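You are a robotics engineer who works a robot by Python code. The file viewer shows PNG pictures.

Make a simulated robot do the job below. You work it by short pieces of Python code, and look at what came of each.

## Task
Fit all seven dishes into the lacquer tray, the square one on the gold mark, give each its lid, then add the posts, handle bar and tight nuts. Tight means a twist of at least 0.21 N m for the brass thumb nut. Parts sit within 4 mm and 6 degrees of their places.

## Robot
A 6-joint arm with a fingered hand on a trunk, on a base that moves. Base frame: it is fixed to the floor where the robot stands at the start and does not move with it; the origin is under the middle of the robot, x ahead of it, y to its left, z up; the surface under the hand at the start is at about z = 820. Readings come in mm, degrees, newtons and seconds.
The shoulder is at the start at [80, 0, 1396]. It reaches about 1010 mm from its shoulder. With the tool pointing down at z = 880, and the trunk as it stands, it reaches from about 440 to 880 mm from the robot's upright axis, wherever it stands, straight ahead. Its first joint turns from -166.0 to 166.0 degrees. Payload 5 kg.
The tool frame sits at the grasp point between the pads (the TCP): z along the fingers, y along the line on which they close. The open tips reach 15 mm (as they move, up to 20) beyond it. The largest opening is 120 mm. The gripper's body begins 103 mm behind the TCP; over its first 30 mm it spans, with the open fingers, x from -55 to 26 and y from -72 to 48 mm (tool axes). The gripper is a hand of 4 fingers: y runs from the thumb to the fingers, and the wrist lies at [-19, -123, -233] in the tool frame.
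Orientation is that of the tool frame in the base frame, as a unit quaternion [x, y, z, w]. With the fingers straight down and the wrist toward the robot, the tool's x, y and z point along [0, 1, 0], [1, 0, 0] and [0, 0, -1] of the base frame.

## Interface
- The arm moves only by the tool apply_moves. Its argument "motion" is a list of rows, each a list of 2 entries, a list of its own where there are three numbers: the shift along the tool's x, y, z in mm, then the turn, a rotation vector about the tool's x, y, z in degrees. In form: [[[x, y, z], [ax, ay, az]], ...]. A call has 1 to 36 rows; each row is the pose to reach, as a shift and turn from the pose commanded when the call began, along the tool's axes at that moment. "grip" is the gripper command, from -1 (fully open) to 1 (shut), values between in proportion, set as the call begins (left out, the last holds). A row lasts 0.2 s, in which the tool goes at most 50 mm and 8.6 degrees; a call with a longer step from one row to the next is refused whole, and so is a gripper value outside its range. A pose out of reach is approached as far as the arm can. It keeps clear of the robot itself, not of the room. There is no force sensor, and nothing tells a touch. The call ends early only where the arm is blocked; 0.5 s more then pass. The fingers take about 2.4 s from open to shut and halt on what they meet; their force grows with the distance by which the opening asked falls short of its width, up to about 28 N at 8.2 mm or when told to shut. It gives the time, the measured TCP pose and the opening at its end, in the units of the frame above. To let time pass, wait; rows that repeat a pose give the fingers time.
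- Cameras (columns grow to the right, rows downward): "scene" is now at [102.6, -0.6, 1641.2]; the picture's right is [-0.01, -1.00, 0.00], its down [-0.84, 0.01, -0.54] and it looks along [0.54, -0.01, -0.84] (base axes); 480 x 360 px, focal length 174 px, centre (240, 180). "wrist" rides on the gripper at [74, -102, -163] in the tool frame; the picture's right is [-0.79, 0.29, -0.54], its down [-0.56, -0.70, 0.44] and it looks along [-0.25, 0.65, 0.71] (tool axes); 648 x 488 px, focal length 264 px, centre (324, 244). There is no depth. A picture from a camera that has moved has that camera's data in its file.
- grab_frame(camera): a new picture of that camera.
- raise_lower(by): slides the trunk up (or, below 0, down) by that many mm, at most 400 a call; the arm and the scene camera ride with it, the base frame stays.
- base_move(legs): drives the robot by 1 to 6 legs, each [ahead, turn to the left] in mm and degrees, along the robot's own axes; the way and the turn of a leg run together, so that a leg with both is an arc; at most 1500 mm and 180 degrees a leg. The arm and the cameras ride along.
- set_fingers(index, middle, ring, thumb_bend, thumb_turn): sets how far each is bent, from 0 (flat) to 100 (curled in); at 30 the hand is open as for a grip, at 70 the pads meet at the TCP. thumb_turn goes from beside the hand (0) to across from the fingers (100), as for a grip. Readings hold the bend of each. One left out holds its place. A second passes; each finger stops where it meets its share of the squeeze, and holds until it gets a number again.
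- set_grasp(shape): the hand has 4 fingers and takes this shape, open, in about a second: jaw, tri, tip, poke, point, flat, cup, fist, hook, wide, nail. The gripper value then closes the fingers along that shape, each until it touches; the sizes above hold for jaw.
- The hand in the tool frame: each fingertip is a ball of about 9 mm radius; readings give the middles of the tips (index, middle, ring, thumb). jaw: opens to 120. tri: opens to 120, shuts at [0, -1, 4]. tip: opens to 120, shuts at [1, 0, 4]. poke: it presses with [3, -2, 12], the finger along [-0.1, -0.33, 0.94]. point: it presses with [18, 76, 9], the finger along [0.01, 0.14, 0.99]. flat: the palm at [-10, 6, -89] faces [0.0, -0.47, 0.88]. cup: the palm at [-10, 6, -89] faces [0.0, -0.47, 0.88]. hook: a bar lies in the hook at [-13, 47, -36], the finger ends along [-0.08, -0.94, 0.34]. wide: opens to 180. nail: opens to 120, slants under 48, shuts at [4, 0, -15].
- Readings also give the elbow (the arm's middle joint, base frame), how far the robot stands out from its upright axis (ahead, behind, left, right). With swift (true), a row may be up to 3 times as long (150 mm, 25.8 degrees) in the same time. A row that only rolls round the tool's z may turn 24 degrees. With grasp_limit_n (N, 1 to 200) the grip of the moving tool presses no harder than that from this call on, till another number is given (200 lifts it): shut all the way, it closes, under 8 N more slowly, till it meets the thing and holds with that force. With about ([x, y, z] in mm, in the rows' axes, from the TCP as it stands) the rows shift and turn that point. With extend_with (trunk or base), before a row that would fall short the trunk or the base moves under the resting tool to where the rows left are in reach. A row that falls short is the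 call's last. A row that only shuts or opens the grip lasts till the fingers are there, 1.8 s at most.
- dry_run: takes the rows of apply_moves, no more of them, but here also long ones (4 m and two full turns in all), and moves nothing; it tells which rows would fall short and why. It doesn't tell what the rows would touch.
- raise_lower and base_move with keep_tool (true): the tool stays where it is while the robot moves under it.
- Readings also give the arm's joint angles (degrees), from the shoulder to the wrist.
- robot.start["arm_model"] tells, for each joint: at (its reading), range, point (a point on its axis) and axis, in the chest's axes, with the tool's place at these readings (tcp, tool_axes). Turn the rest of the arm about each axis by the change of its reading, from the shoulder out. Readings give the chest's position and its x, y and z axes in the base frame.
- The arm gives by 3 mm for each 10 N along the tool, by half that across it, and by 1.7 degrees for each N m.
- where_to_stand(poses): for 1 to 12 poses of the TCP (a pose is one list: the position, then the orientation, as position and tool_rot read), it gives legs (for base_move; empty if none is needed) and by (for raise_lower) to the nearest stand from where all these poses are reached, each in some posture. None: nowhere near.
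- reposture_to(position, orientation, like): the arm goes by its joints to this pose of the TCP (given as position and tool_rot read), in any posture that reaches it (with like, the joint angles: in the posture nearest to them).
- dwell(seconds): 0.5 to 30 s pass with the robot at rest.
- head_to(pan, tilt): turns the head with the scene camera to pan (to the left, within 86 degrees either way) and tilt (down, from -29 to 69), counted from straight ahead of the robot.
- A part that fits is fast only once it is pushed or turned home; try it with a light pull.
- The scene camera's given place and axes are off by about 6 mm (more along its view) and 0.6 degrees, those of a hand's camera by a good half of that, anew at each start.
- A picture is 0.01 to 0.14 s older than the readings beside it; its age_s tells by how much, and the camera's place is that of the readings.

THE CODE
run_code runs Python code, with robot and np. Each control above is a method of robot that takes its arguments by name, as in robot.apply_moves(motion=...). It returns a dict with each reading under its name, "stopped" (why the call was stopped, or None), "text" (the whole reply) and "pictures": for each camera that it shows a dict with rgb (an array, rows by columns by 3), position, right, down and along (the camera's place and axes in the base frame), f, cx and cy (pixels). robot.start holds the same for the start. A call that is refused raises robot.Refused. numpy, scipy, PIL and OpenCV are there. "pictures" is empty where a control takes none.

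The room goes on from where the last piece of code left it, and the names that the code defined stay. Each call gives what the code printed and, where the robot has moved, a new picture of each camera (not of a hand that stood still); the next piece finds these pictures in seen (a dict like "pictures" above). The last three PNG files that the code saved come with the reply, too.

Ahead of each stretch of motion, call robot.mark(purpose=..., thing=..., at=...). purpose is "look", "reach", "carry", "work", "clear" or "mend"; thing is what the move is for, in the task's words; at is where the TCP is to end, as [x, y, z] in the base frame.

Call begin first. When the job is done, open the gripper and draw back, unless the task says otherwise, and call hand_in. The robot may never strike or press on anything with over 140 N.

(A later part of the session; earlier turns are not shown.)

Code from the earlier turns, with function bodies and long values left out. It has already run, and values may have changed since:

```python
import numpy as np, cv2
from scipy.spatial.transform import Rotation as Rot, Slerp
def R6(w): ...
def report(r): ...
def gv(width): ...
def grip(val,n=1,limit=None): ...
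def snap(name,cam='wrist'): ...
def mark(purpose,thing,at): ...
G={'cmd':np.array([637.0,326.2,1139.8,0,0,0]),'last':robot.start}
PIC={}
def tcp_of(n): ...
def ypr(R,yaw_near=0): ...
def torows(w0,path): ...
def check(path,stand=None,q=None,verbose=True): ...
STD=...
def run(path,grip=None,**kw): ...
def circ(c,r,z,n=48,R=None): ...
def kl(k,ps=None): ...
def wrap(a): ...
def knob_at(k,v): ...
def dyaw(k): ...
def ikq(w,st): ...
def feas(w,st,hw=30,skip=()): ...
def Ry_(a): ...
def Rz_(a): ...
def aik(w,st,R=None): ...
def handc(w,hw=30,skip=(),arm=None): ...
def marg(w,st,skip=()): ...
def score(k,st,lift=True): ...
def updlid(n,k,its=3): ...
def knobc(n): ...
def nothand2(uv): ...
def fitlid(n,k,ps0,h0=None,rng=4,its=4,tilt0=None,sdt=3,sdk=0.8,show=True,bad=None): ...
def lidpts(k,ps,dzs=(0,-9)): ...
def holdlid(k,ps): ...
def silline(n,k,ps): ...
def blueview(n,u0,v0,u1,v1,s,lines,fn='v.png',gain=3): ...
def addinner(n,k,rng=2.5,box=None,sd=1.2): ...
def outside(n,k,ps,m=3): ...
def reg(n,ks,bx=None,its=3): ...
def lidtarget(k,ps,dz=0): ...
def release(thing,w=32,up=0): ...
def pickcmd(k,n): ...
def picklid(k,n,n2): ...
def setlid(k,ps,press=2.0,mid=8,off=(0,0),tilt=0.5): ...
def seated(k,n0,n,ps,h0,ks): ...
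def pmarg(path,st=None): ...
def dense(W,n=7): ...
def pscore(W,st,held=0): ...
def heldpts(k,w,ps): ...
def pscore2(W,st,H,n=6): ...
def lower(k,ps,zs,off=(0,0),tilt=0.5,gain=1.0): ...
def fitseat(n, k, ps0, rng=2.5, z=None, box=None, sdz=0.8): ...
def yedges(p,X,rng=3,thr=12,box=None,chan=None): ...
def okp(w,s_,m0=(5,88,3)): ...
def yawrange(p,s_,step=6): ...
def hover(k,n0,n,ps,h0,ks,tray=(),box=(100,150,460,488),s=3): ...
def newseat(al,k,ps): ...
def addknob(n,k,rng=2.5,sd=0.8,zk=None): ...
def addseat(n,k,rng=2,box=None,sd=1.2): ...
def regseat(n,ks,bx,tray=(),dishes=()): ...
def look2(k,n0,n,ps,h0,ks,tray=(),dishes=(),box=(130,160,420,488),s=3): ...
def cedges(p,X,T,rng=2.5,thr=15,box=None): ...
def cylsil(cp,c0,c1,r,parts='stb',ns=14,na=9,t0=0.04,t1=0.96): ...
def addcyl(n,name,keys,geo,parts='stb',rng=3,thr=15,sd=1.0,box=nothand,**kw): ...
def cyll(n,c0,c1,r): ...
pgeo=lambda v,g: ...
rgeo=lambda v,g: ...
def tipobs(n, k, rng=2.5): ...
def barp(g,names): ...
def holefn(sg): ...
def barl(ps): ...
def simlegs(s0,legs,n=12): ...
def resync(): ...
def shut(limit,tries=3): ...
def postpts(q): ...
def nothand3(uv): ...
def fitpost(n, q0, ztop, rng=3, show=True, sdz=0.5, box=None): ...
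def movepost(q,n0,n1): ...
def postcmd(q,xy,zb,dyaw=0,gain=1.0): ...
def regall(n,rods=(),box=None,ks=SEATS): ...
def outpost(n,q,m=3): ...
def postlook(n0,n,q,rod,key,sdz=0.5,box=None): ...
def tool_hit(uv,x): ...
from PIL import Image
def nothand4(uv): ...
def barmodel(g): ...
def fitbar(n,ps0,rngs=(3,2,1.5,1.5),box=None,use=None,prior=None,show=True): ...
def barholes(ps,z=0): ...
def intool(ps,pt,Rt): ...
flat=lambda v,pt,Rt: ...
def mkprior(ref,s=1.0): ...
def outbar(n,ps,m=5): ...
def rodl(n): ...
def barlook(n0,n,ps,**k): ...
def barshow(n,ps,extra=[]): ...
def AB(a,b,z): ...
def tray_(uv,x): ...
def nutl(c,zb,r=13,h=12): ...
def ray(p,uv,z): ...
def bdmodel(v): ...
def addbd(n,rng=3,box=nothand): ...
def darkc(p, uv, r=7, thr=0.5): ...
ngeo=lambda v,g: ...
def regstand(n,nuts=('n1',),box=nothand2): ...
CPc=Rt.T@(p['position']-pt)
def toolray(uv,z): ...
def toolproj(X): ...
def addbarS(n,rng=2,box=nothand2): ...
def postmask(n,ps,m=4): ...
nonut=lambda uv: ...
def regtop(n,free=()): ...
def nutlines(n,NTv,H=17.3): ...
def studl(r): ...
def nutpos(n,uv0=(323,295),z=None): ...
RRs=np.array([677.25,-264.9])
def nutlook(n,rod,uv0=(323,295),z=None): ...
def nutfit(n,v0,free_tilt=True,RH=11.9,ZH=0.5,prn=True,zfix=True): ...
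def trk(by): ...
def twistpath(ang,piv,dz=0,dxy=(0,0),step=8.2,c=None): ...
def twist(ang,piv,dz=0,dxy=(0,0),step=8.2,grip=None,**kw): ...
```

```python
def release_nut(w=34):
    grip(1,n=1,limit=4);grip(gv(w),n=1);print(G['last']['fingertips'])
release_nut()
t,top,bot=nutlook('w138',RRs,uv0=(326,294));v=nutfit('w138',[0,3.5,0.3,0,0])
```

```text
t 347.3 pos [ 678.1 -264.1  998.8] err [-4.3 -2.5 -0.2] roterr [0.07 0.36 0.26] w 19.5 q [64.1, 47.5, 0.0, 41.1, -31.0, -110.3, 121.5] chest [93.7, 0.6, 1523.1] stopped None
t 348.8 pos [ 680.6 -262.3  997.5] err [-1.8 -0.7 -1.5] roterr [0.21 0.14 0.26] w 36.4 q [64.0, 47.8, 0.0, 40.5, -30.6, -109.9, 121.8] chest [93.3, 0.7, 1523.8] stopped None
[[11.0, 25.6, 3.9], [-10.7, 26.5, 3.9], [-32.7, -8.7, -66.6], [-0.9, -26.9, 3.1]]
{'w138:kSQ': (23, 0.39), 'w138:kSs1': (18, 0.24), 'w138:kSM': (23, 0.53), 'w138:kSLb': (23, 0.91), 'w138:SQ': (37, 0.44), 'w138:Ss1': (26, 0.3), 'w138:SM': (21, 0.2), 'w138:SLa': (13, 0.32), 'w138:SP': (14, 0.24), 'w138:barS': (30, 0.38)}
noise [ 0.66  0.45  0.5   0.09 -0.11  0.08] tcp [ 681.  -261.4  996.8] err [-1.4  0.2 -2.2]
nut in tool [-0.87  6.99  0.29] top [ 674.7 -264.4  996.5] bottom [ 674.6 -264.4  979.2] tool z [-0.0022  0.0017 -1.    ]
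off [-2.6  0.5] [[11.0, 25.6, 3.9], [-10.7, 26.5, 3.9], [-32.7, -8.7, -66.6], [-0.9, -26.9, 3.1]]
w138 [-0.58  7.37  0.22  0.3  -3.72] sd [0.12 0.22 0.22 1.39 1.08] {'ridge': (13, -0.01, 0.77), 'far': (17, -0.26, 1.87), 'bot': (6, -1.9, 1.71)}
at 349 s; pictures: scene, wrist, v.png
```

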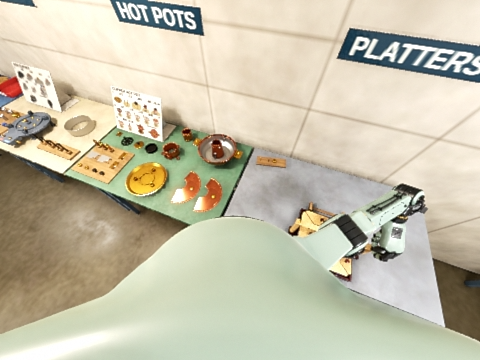

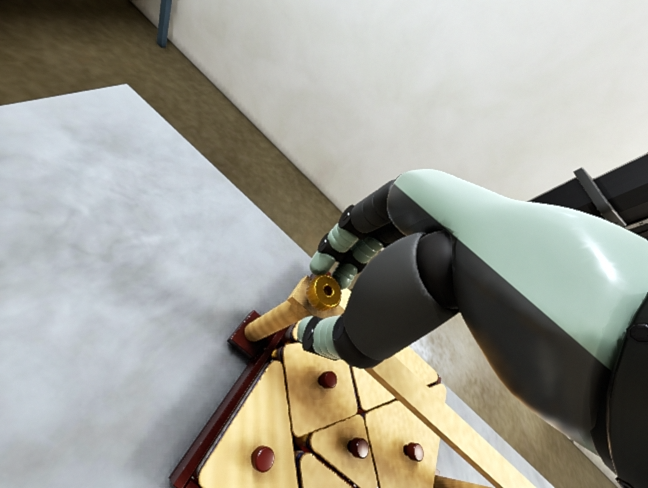

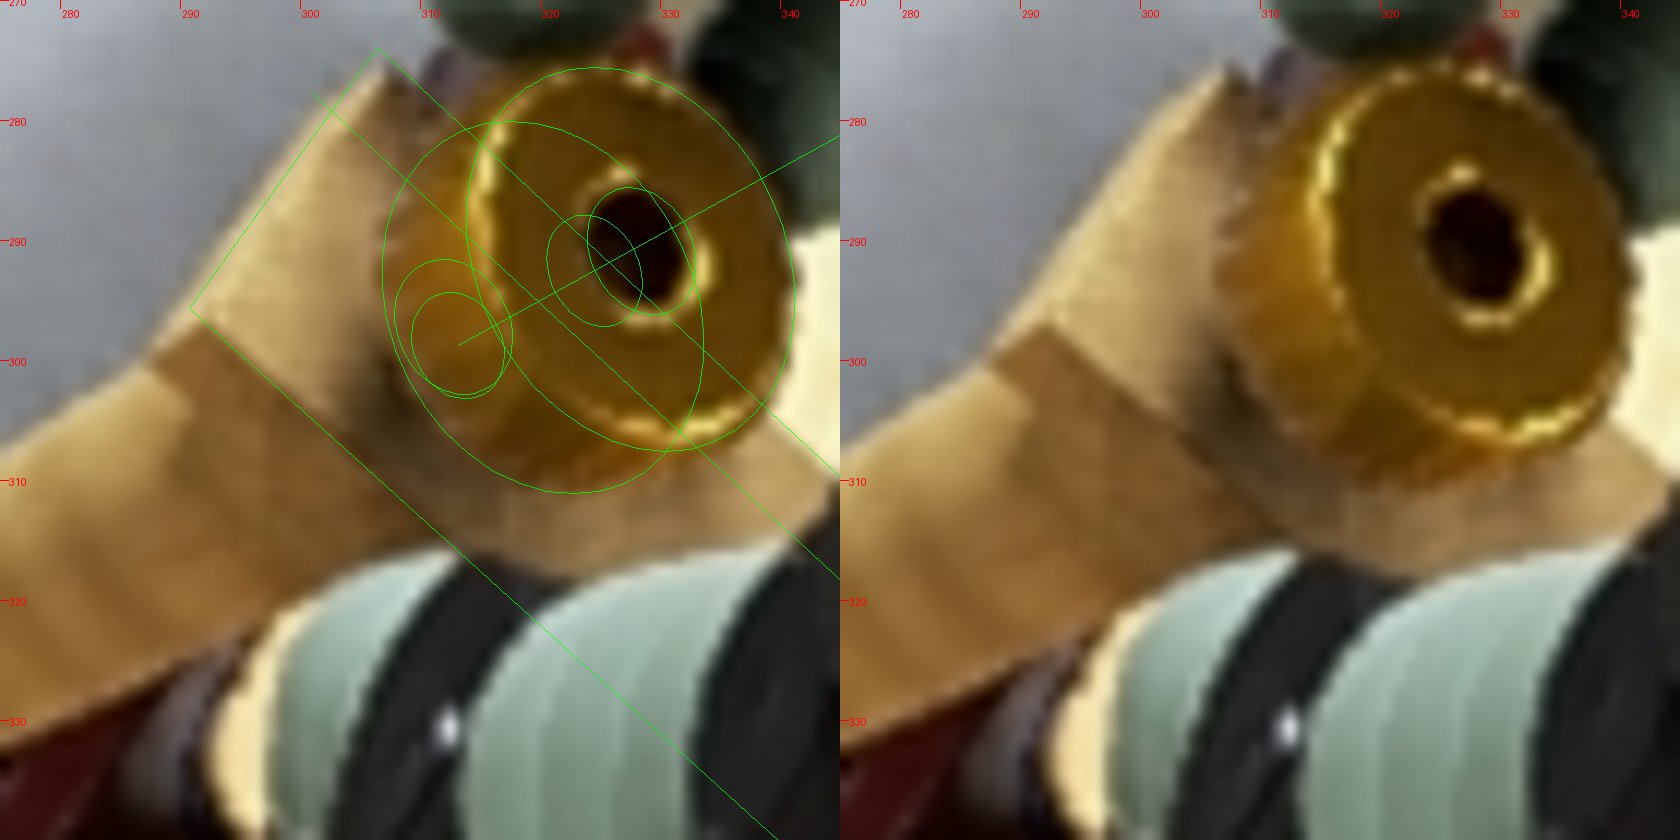

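```python
def nutz(n,rod,v):
    # slide the apparent centre along the sight ray onto the rod axis
    pt,Rt=tcp_of(n);c=pt+Rt@CPc;d=Rt@(np.array(v[:3])-CPc);s=((rod-c[:2])@d[:2])/(d[:2]@d[:2]);X=c+s*d
    print('nut top z %.1f  side miss %.1f'%(X[2],np.cross(d[:2]/np.linalg.norm(d[:2]),X[:2]-rod)),'in tool',(Rt.T@(X-pt)).round(1));return X
def rollback(xy,z,yaw,step=16,end=(0,0)):
    c=G['cmd'].copy();ang=yaw-c[3];rows=[np.r_[xy,z,c[3]+np.sign(ang)*4,0,0]];rem=ang-np.sign(ang)*8;n=int(np.ceil(abs(rem)/step))+1
    wt=np.ones(n);wt[0]=wt[-1]=0.6;s=np.cumsum(wt)/wt.sum()
    rows+=[np.r_[xy,z,rows[0][3]+rem*f,0,0] for f in s]
    last=np.r_[xy,z,yaw,0,0];last[:3]-=R6(last)@np.r_[end,0];rows.append(last)
    path=np.array(rows);check(path);return run(path)
mark('work','thumb nut',[*RRs,998])
rollback(np.array([679.15,-264.8]),999.3,72,end=(0.3,2.0))
t,top,bot=nutlook('w139',RRs,uv0=(325,294));v=nutfit('w139',[t[0],t[1],0.3,0,0]);X=nutz('w139',RRs,v)
```

```text
rows 17 ik err 0.0 qmin [  63.   18.    0.   36.  -38. -110. -111.] qmax [ 86.  50.   0.  93.  37. -74. 117.] maxstep 18.1
t 352.7 pos [ 676.2 -268.4  996.3] err [-2.6 -1.6 -3. ] roterr [ 0.21 -0.15  0.17] w 35.4 q [84.7, 50.2, 0.0, 35.5, 34.1, -100.4, -111.9] chest [93.7, 0.2, 1523.8] stopped None
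{'w139:kSQ': (23, 0.42), 'w139:kSs2': (23, 0.85), 'w139:kSLa': (23, 0.3), 'w139:kSLb': (20, 0.66), 'w139:SQ': (41, 0.46), 'w139:Ss1': (21, 0.2), 'w139:Ss2': (58, 0.11), 'w139:SM': (5, 0.18), 'w139:SLa': (57, 0.27), 'w139:SP': (44, 0.13), 'w139:barS': (50, 0.68)}
noise [ 0.42  0.28  0.5  -0.07  0.11 -0.13] tcp [ 676.7 -268.   996.4] err [-2.1 -1.3 -2.9]
nut in tool [-1.5   5.93  0.29] top [ 680.  -262.9  996.1] bottom [ 680.  -262.9  978.8] tool z [ 0.0047 -0.0001 -1.    ]
off [2.8 2. ] [[10.5, 26.0, 4.9], [-10.7, 26.5, 3.9], [-32.7, -8.7, -66.6], [-0.9, -26.9, 3.1]]
w139 [-1.17  6.27  0.21 -4.39 -4.12] sd [0.13 0.23 0.23 1.25 1.15] {'ridge': (13, -0.47, 1.74), 'far': (16, -0.87, 1.69), 'bot': (3, -2.76, 0.61)}
nut top z 1000.3  side miss 0.5 in tool [ 0.8  3.4 -4. ]
at 353 s; pictures: scene, wrist, v.png
```

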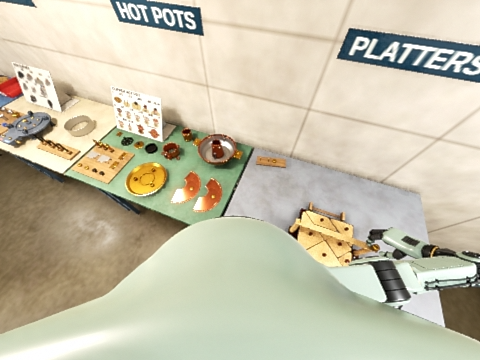

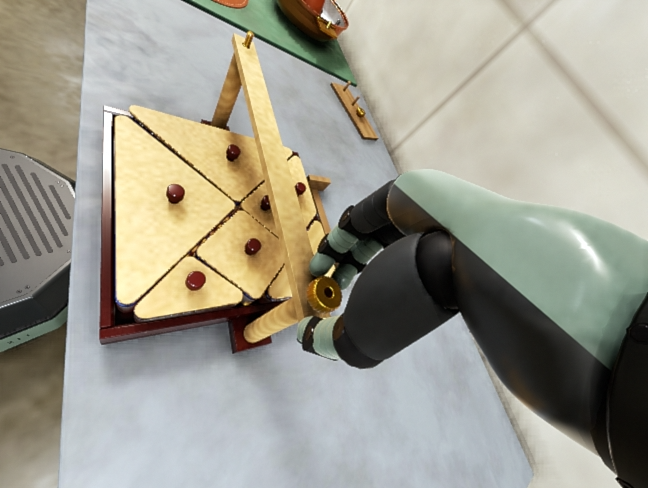

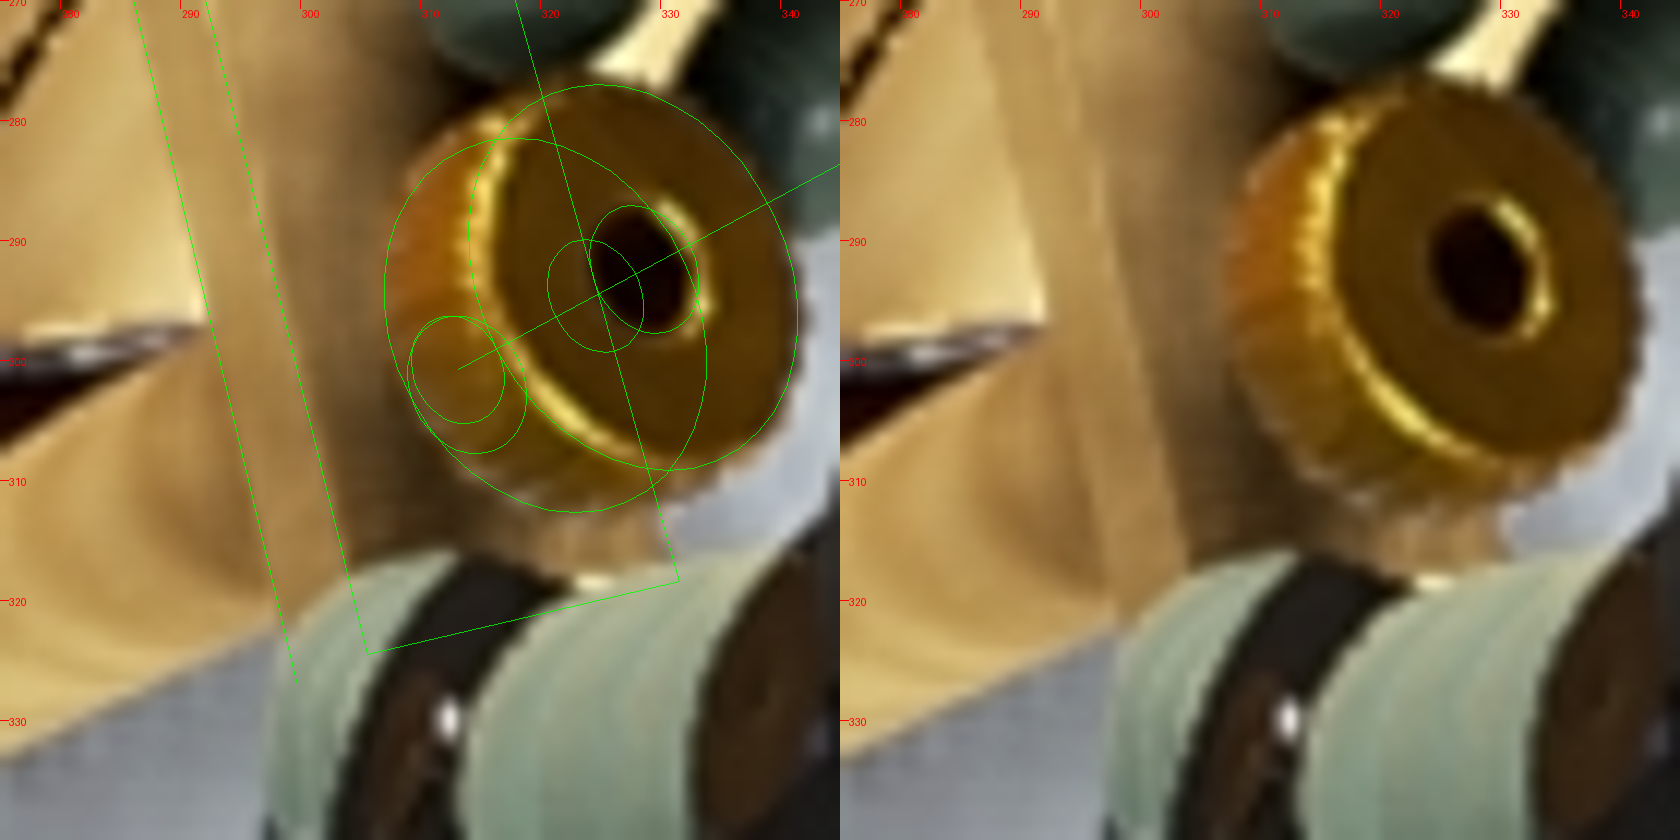

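```python
w=G['cmd'].copy();w[2]+=2.0
run(np.array([w,w,w]),1,grasp_limit_n=18);print(G['last']['fingertips'])
t,top,bot=nutlook('w140',RRs,uv0=(326,293));v=nutfit('w140',[t[0],t[1],0.3,0,0]);X=nutz('w140',RRs,v)
```

```text
t 353.8 pos [ 675.  -269.   998.6] err [-3.8 -2.2 -2.7] roterr [ 0.    0.   -0.06] w 22.1 q [84.7, 49.8, 0.0, 36.8, 34.2, -101.1, -111.2] chest [93.4, 0.5, 1523.8] stopped None
[[12.1, 18.5, 4.7], [-10.1, 21.0, 5.7], [-32.7, -8.7, -66.6], [0.0, -19.9, 3.0]]
{'w140:kSQ': (23, 0.22), 'w140:kSs2': (22, 0.59), 'w140:kSLa': (23, 0.27), 'w140:kSLb': (20, 0.59), 'w140:SQ': (39, 0.64), 'w140:Ss1': (20, 0.31), 'w140:Ss2': (58, 0.09), 'w140:SM': (5, 0.19), 'w140:SLa': (57, 0.29), 'w140:SLb': (7, 0.86), 'w140:SP': (48, 0.15), 'w140:barS': (48, 0.3)}
noise [ 0.81 -0.71 -0.17  0.05  0.11 -0.08] tcp [ 676.4 -267.3  998.6] err [-2.4 -0.5 -2.7]
nut in tool [-0.85  3.46  0.29] top [ 678.3 -264.3  998.3] bottom [ 678.3 -264.3  981. ] tool z [ 0.0023  0.0017 -1.    ]
off [1.1 0.6] [[12.1, 18.5, 4.7], [-10.1, 21.0, 5.7], [-32.7, -8.7, -66.6], [0.0, -19.9, 3.0]]
w140 [-0.54  3.15  0.23 -7.03 -2.52] sd [0.12 0.24 0.22 1.64 1.15] {'ridge': (13, -0.1, 1.38), 'far': (14, -0.21, 1.66), 'bot': (5, -1.77, 0.47)}
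nut top z 999.3  side miss -0.1 in tool [-0.1  2.5 -0.7]
at 354 s; pictures: scene, wrist, v.png
```

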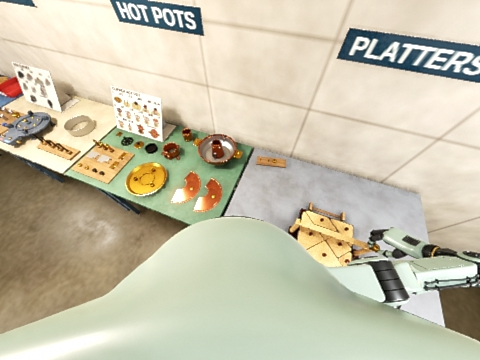

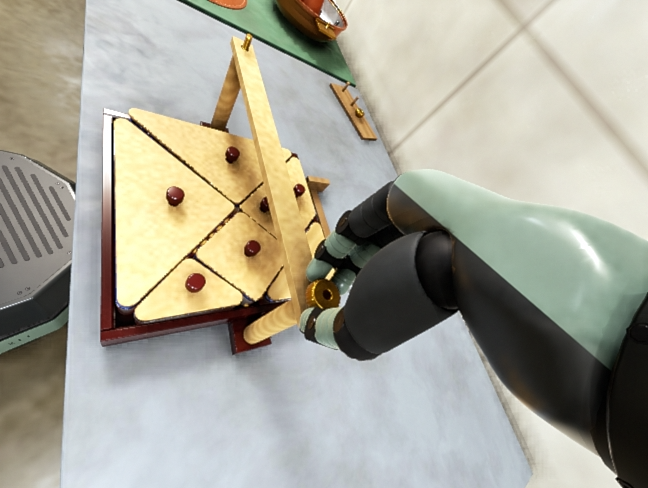

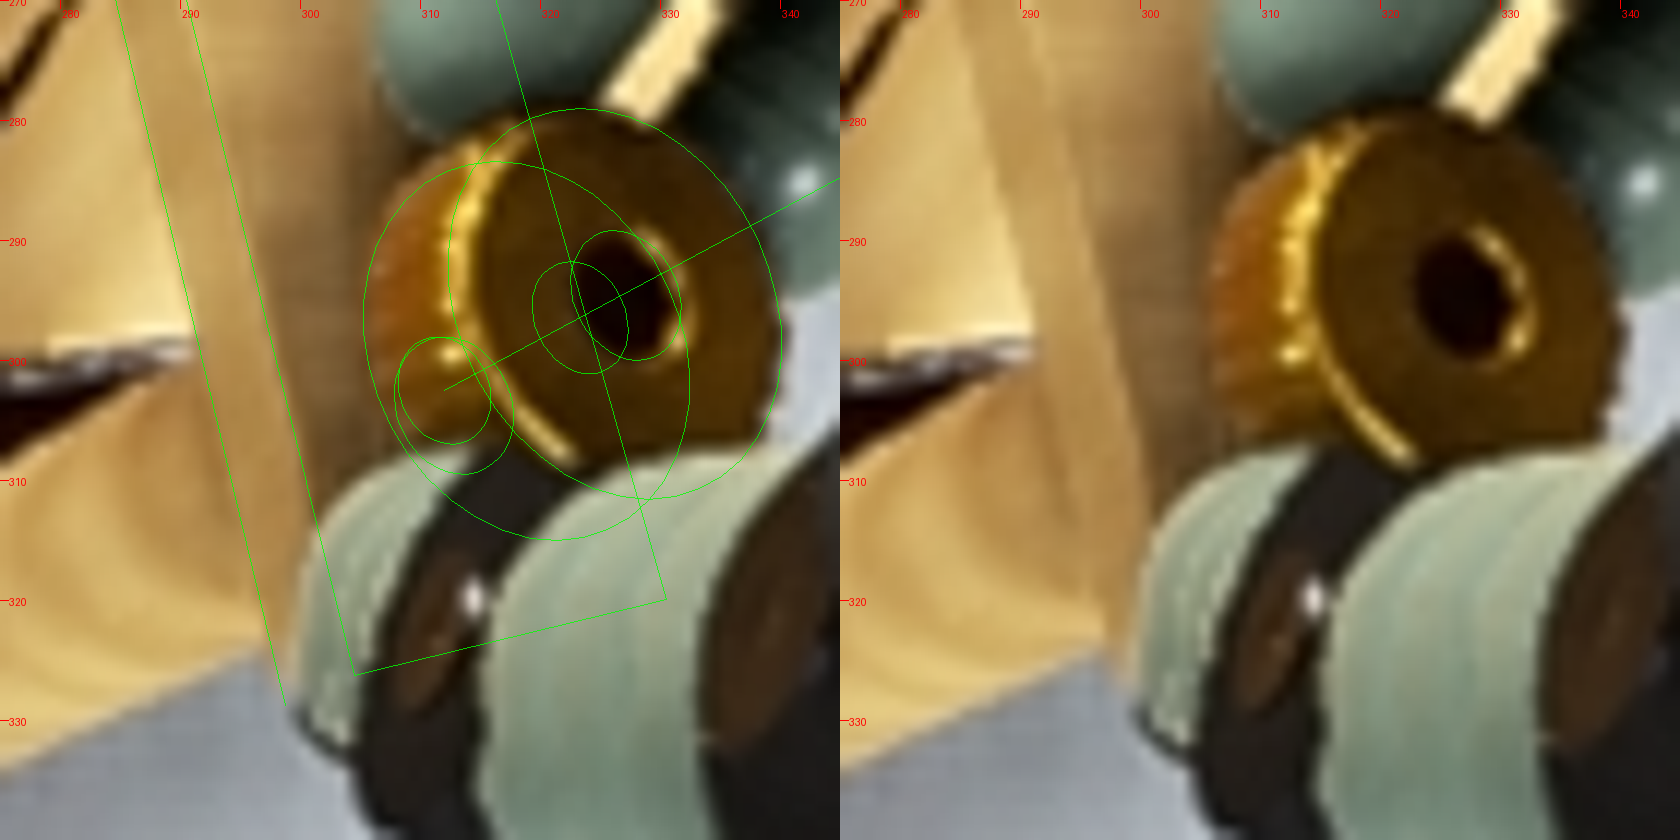

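```python
twist(-144,(0.2,2.3),dz=-0.6)
t,top,bot=nutlook('w141',RRs,uv0=(326,293));v=nutfit('w141',[0.5,3.5,0.3,0,0]);X=nutz('w141',RRs,v)
def cmp(names,box=(300,272,346,318),s=14):
    ims=[Image.fromarray(PIC[n]['rgb'][box[1]:box[3],box[0]:box[2]]).resize(((box[2]-box[0])*s,(box[3]-box[1])*s),Image.BICUBIC) for n in names]
    W=Image.new('RGB',(ims[0].width*len(ims),ims[0].height))
    for i,im in enumerate(ims): W.paste(im,(im.width*i,0))
    W.save('v2.png')
cmp(['w136','w141'])
```

```text
rows 19 ik err 0.0 qmin [  67.   18.    0.   41.  -27. -101. -107.] qmax [ 86.  48.   0.  94.  37. -74.  45.] maxstep 9.7
t 358.0 pos [ 676.6 -262.9  998.5] err [-1.8 -0.5 -2.2] roterr [-0.06 -0.36 -0.28] w 19.1 q [67.2, 20.0, 0.0, 89.3, -26.7, -83.1, 45.2] chest [94.9, 1.6, 1524.6] stopped None
[[11.3, 18.9, 4.3], [-12.1, 18.2, 4.1], [-32.7, -5.1, -77.2], [0.8, -17.4, 3.0]]
{'w141:kSQ': (20, 0.31), 'w141:kSs2': (16, 0.25), 'w141:kSM': (22, 0.66), 'w141:SQ': (14, 0.22), 'w141:Ss1': (10, 0.75), 'w141:Ss2': (41, 0.14), 'w141:SM': (84, 0.18), 'w141:SLa': (10, 0.12), 'w141:SP': (8, 0.24), 'w141:barS': (15, 0.25)}
noise [ 0.05 -0.03 -0.08 -0.    0.02 -0.05] tcp [ 676.  -262.6  998.5] err [-2.4 -0.2 -2.2]
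nut in tool [0.02 5.28 0.29] top [ 677.7 -267.7  998.2] bottom [ 677.8 -267.7  980.9] tool z [ 0.005  -0.0019 -1.    ]
off [ 0.5 -2.8] [[11.3, 18.9, 4.3], [-12.1, 18.2, 4.1], [-32.7, -5.1, -77.2], [0.8, -17.4, 3.0]]
w141 [-0.7   3.96  0.23 -2.22  6.73] sd [0.14 0.22 0.22 1.07 1.  ] {'ridge': (12, 0.61, 2.69), 'far': (16, -0.09, 1.21), 'bot': (8, -3.32, 0.49)}
nut top z 1000.5  side miss -0.1 in tool [ 0.4  2.5 -2. ]
at 358 s; pictures: scene, wrist, v.png, v2.png
```

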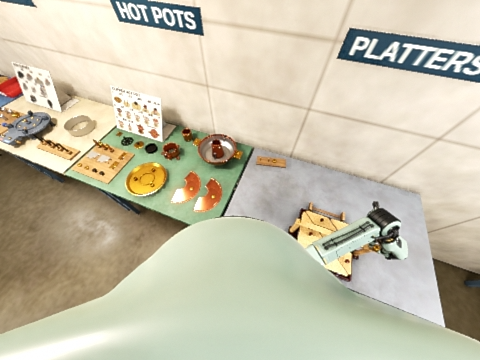

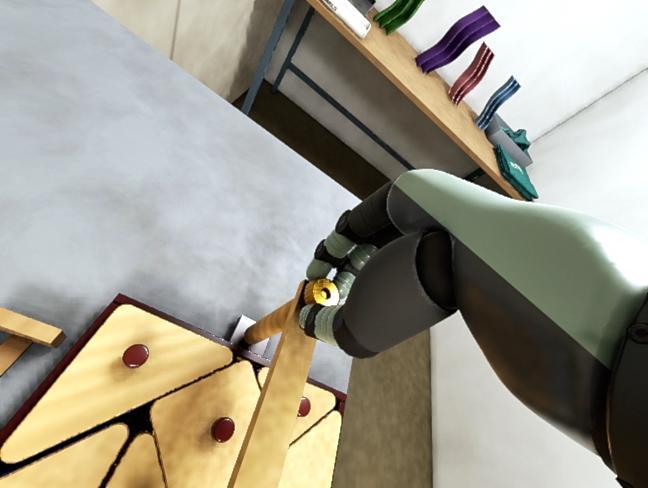

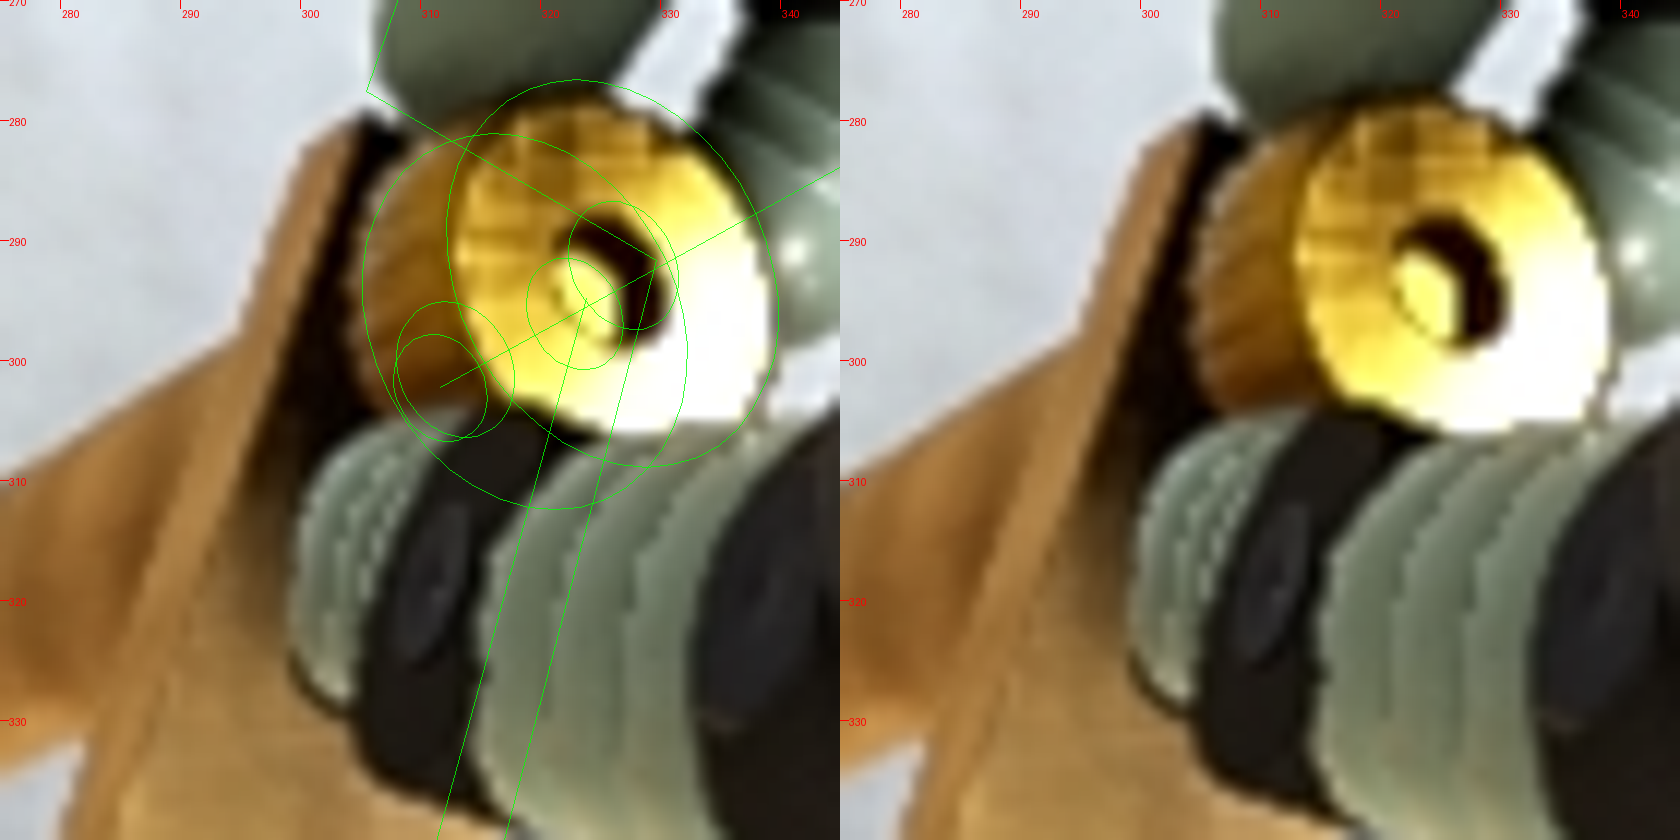

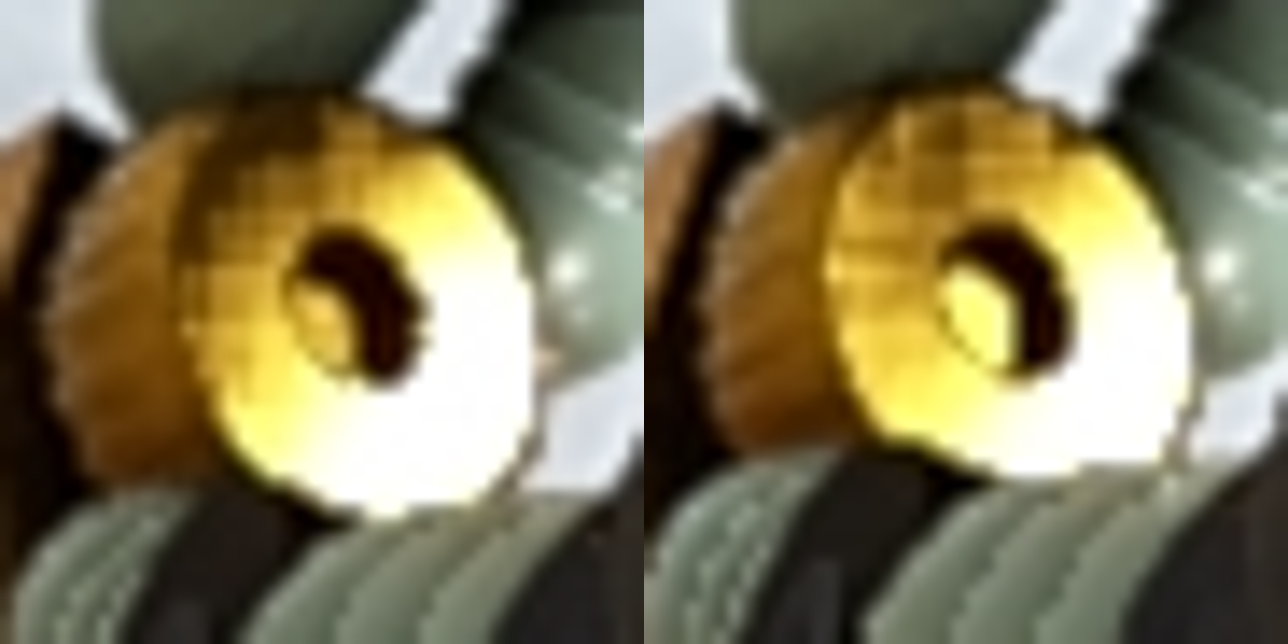

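```python
twist(-76,(0.3,2.4),dz=-0.6)
t,top,bot=nutlook('w142',RRs,uv0=(326,293));v=nutfit('w142',[0.,3.5,0.3,0,0]);X=nutz('w142',RRs,v);cmp(['w137','w142'])
```

```text
rows 11 ik err 0.0 qmin [  63.   21.    0.   41.  -38. -110.   49.] qmax [ 66.  48.   0.  88. -29. -85. 122.] maxstep 8.2
t 360.6 pos [ 678.7 -263.8  998.2] err [-2.6 -0.7 -1.9] roterr [-0.46  0.12 -0.15] w 18.9 q [64.0, 47.1, 0.0, 41.9, -31.2, -110.4, 121.9] chest [94.5, 1.2, 1524.6] stopped None
[[12.7, 18.1, 5.7], [-10.7, 18.6, 3.7], [-32.7, -5.1, -77.2], [0.8, -17.4, 3.0]]
{'w142:kSQ': (23, 0.45), 'w142:kSs1': (20, 0.23), 'w142:kSM': (23, 0.64), 'w142:kSLb': (23, 0.91), 'w142:SQ': (42, 0.41), 'w142:Ss1': (26, 0.32), 'w142:SM': (21, 0.19), 'w142:SLa': (14, 0.23), 'w142:SP': (12, 0.19), 'w142:barS': (32, 0.45)}
noise [ 0.82  1.58  0.62  0.04 -0.14 -0.04] tcp [ 678.8 -262.8  997.7] err [-2.6  0.3 -2.4]
nut in tool [0.19 3.95 0.29] top [ 675.5 -265.   997.4] bottom [ 675.5 -265.2  980.1] tool z [-0.0008 -0.0082 -1.    ]
off [-1.8 -0.3] [[12.7, 18.1, 5.7], [-10.7, 18.6, 3.7], [-32.7, -5.1, -77.2], [0.8, -17.4, 3.0]]
w142 [ 0.15  4.09  0.3   0.46 -5.59] sd [0.11 0.2  0.2  1.18 1.14] {'ridge': (13, 0.04, 0.27), 'far': (16, 0.58, 2.16), 'bot': (6, -1.13, 2.48)}
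nut top z 999.7  side miss 0.3 in tool [ 1.2  2.6 -2. ]
at 361 s; pictures: scene, wrist, v.png, v2.png
```

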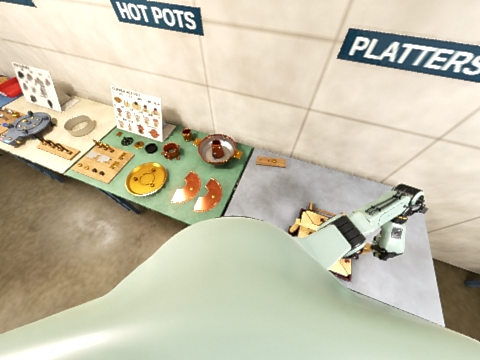

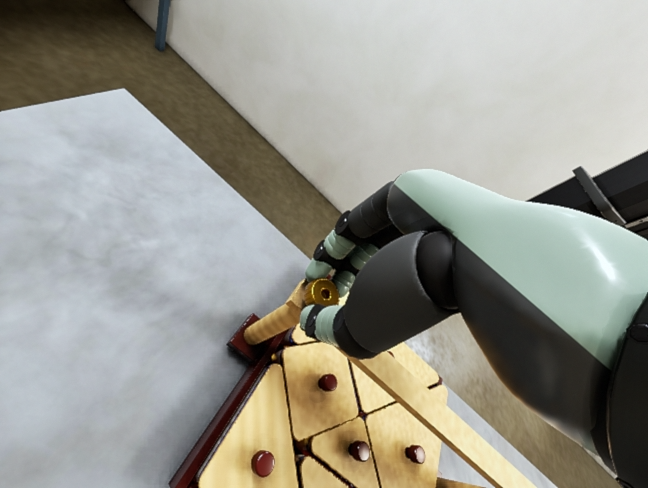

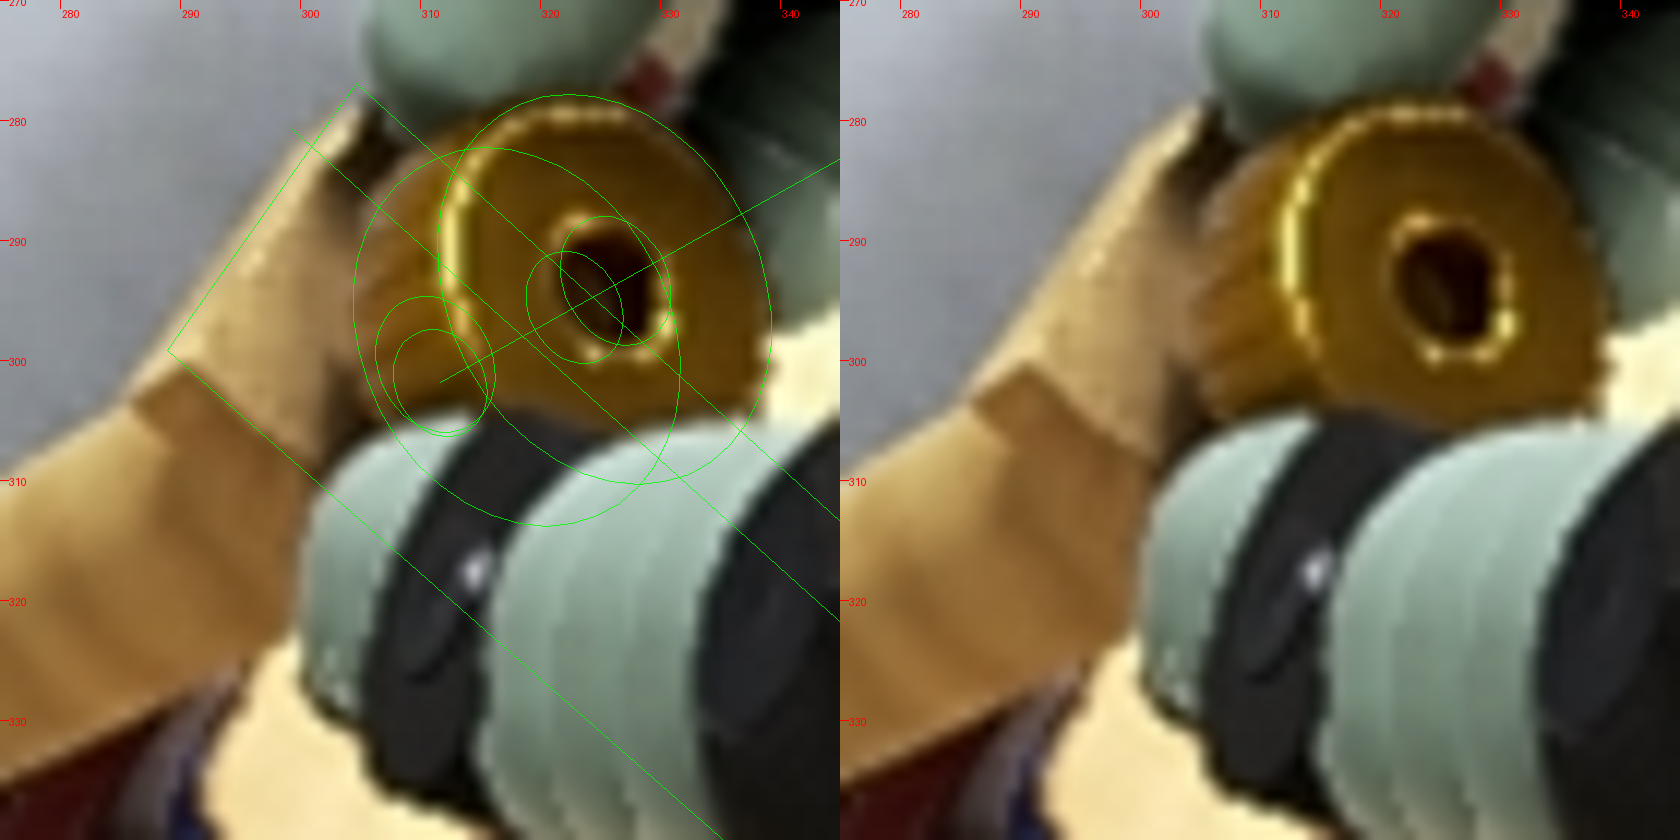

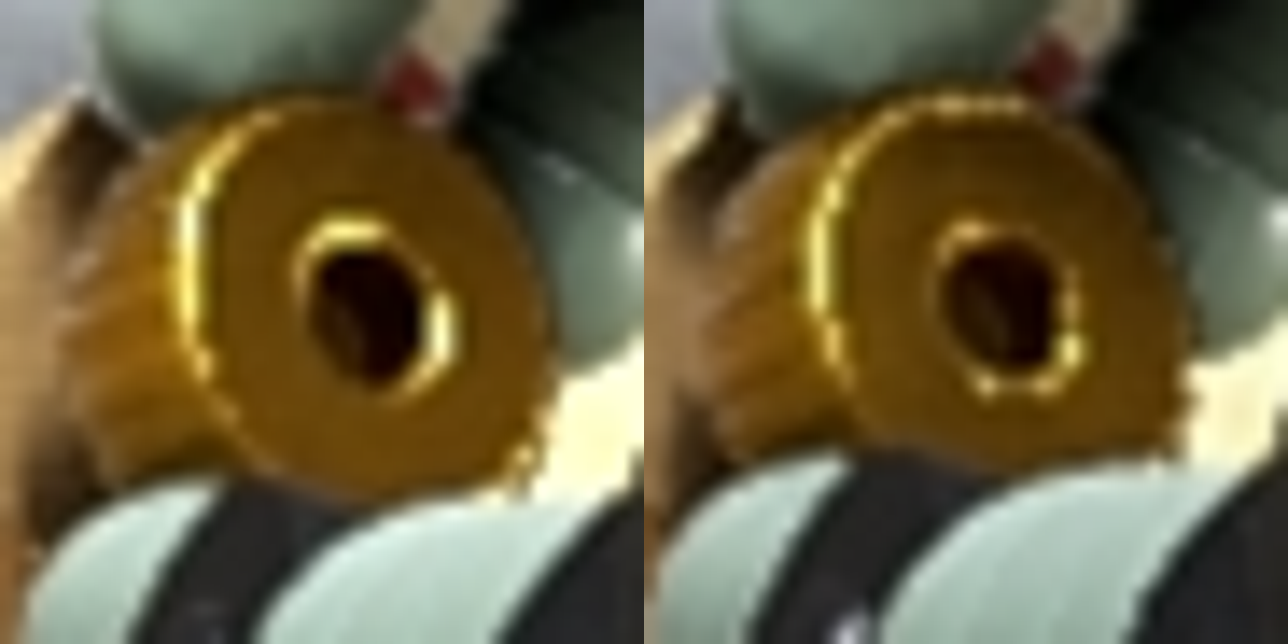

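```python
release_nut()
t,top,bot=nutlook('w143',RRs,uv0=(326,293));v=nutfit('w143',[t[0],t[1],0.3,0,0]);X=nutz('w143',RRs,v);cmp(['w138','w143'],(282,268,348,320),10)
for a,b in(('w137','w138'),('w142','w143')): print(ypr(tcp_of(a)[1],-148).round(2),ypr(tcp_of(b)[1],-148).round(2))
```

```text
t 361.2 pos [ 678.6 -264.   998.4] err [-2.7 -0.9 -1.7] roterr [-0.46  0.12  0.  ] w 19.0 q [64.0, 47.1, 0.0, 42.0, -31.2, -110.4, 121.7] chest [94.4, 1.3, 1524.6] stopped None
t 362.7 pos [ 678.3 -263.2  997.6] err [-3.  -0.1 -2.5] roterr [-0.3   0.17  0.  ] w 35.7 q [64.0, 47.0, 0.0, 42.0, -31.1, -110.4, 121.7] chest [94.4, 1.5, 1524.6] stopped None
[[10.3, 25.8, 5.5], [-12.7, 25.9, 3.8], [-32.8, -8.3, -65.9], [0.3, -27.9, 3.3]]
{'w143:kSQ': (23, 0.31), 'w143:kSs1': (19, 0.23), 'w143:kSM': (23, 0.56), 'w143:kSLb': (23, 0.91), 'w143:SQ': (41, 0.37), 'w143:Ss1': (27, 0.32), 'w143:SM': (21, 0.2), 'w143:SLa': (14, 0.26), 'w143:SP': (12, 0.26), 'w143:barS': (33, 0.45)}
noise [ 0.4   0.97  0.26  0.02 -0.21 -0.01] tcp [ 678.5 -262.2  997.2] err [-2.9  0.8 -2.9]
nut in tool [0.48 4.21 0.29] top [ 675.2 -264.9  997. ] bottom [ 675.2 -265.   979.7] tool z [-0.0013 -0.0069 -1.    ]
off [-2.1 -0.1] [[10.3, 25.8, 5.5], [-12.7, 25.9, 3.8], [-32.8, -8.3, -65.9], [0.3, -27.9, 3.3]]
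w143 [ 0.7   4.18  0.21 -2.28 -1.35] sd [0.12 0.21 0.23 1.09 0.98] {'ridge': (13, 0.12, 0.53), 'far': (17, -0.46, 1.64), 'bot': (8, -1.7, 0.39)}
nut top z 999.4  side miss 0.2 in tool [ 1.8  2.6 -2.2]
[-147.85    0.33   -0.05] [-147.73    0.05   -0.15]
[-148.07    0.29    0.37] [-147.95    0.27    0.3 ]
at 363 s; pictures: scene, wrist, v.png, v2.png
```

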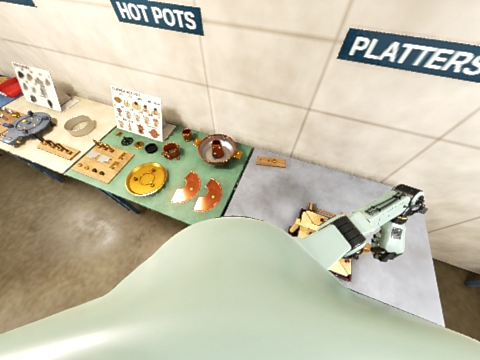

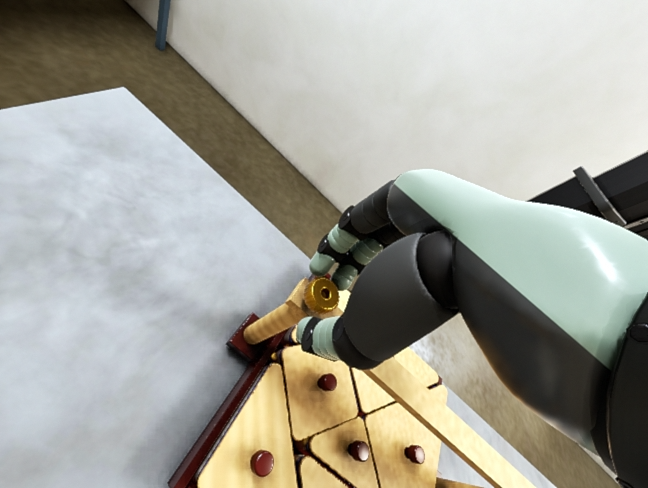

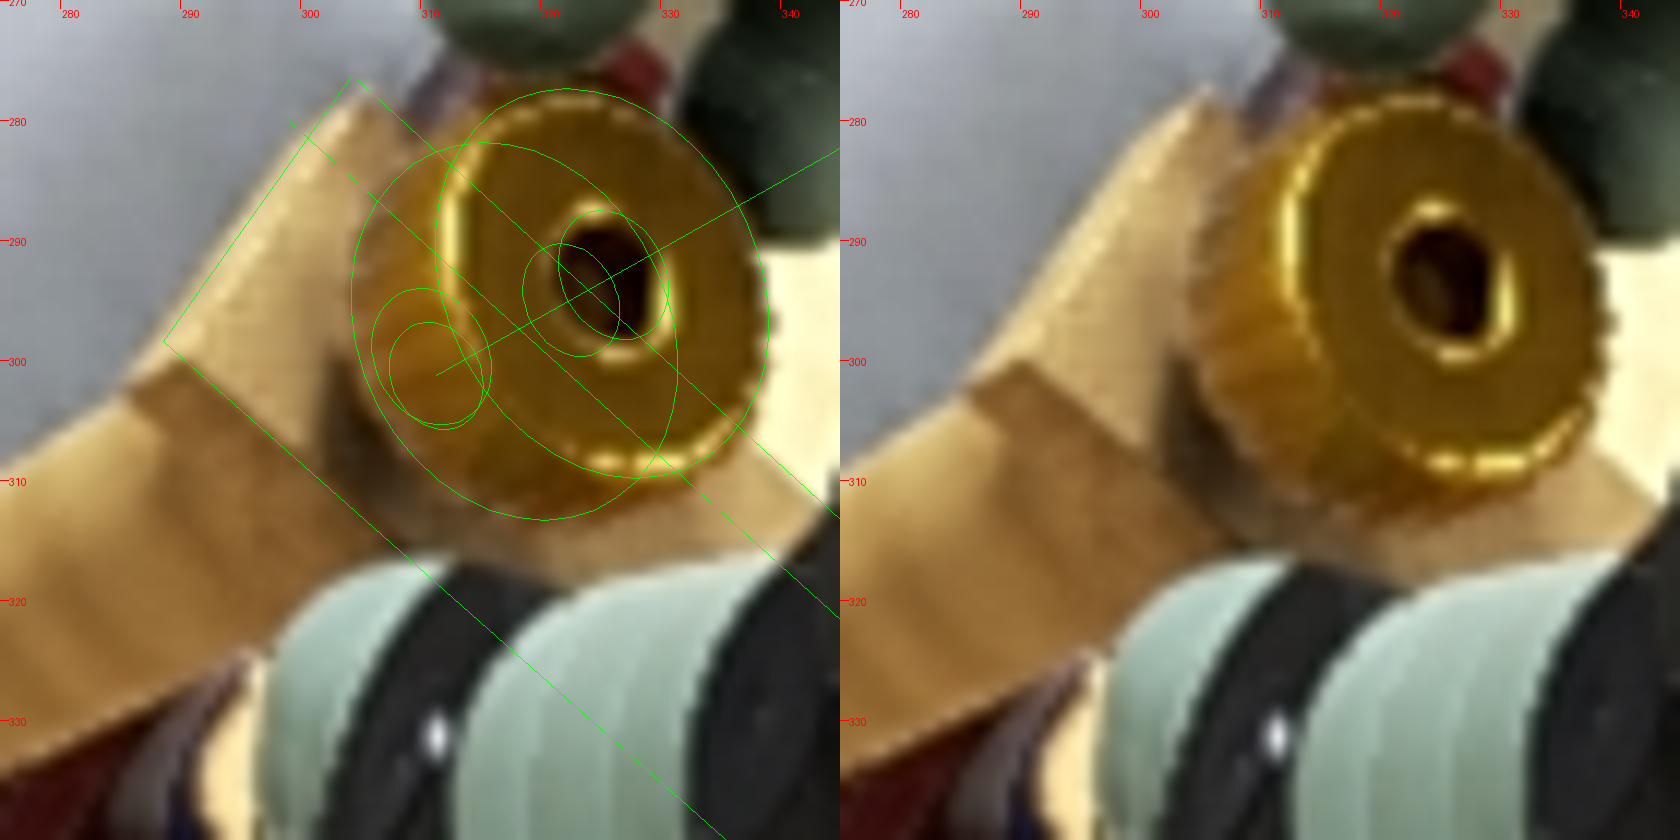

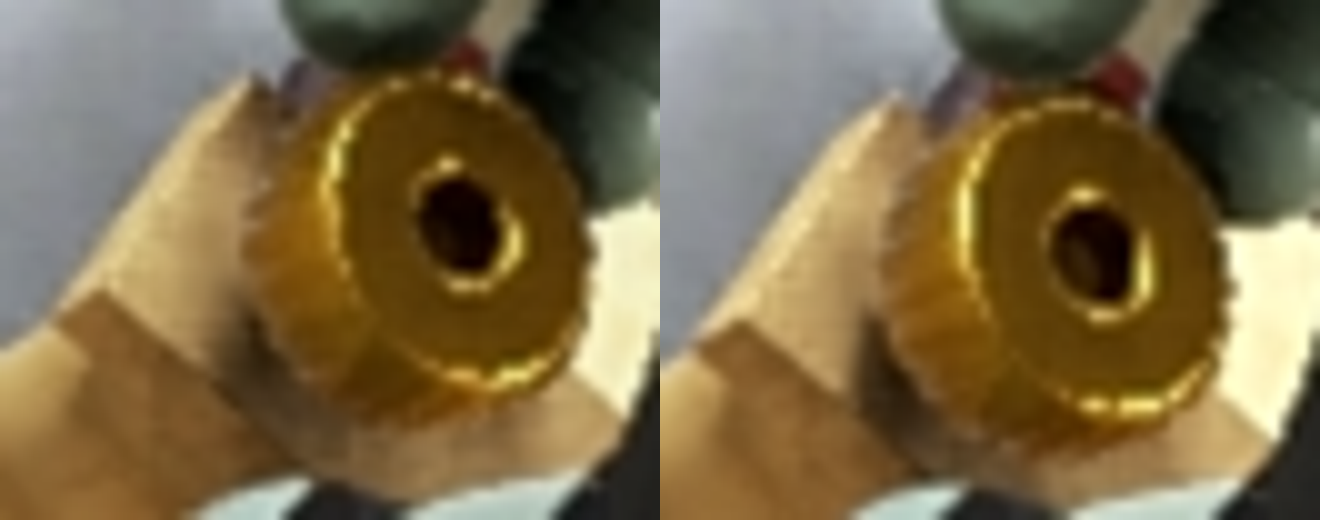

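```python
def twist2(ang,piv,step=11):
    # pure roll about the nut's axis
    path=twistpath(ang,piv,0,(0,0),step);c=G['cmd'].copy();check(path)
    rows=[[[0,0,0],(Rot.from_rotvec([0,0,-(w[3]-c[3])],degrees=True).as_rotvec(degrees=True)).tolist()] for w in path]
    r=robot.apply_moves(motion=rows,about=[float(piv[0]),float(piv[1]),0.]);G['cmd']=path[-1].copy();G['last']=r;report(r);print(r['fingertips'])
    ex=[l for l in r['text'].split('\n') if not l.startswith(STD)]
    if r['stopped'] or ex: print('NOTE',ex);raise RuntimeError('short')
    return r
CPV=np.array([679.5,-264.7])   # commanded place of the rod axis
rollback(CPV,1000.8,72,end=(0.4,2.3))
grip(1,n=3,limit=18);print(G['last']['fingertips'])
snap('w144');regtop('w144');v=nutfit('w144',[0.,3.,0.3,0,0]);X=nutz('w144',RRs,v);cmp(['w140','w144'],(282,268,348,320),10)
```

```text
rows 17 ik err 0.0 qmin [  63.   18.    0.   36.  -38. -110. -111.] qmax [ 86.  50.   0.  93.  37. -74. 117.] maxstep 18.1
t 366.6 pos [ 675.  -268.5  999.2] err [-4.2 -1.5 -1.6] roterr [-0.08  0.24  0.17] w 35.7 q [84.7, 50.0, 0.0, 36.2, 34.0, -100.9, -111.4] chest [94.4, 1.3, 1524.6] stopped None
t 368.4 pos [ 674.6 -269.9  996.8] err [-4.6 -2.9 -4. ] roterr [ 0.04  0.23 -0.3 ] w 20.7 q [84.7, 50.1, 0.0, 36.1, 34.0, -100.8, -111.2] chest [94.5, 1.3, 1524.6] stopped None
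[[11.6, 19.7, 3.8], [-10.8, 20.9, 4.4], [-33.1, -8.0, -72.4], [0.2, -17.3, 2.4]]
{'w144:kSQ': (23, 0.21), 'w144:kSs2': (23, 0.73), 'w144:kSLa': (23, 0.26), 'w144:kSLb': (24, 0.58), 'w144:SQ': (41, 0.6), 'w144:Ss1': (21, 0.3), 'w144:Ss2': (58, 0.08), 'w144:SM': (5, 0.16), 'w144:SLa': (57, 0.32), 'w144:SLb': (6, 0.92), 'w144:SP': (49, 0.15), 'w144:barS': (49, 0.54)}
noise [-0.4   0.01  0.51 -0.08  0.01 -0.08] tcp [ 675.9 -268.7  997.6] err [-3.3 -1.7 -3.2]
w144 [-1.03  5.81  0.31 -4.27 -6.39] sd [0.12 0.22 0.2  1.62 1.16] {'ridge': (12, -0.01, 1.12), 'far': (15, -0.21, 2.06), 'bot': (4, -1.11, 2.59)}
nut top z 999.7  side miss 0.3 in tool [ 0.1  4.2 -2.1]
at 368 s; pictures: scene, wrist, v2.png
```

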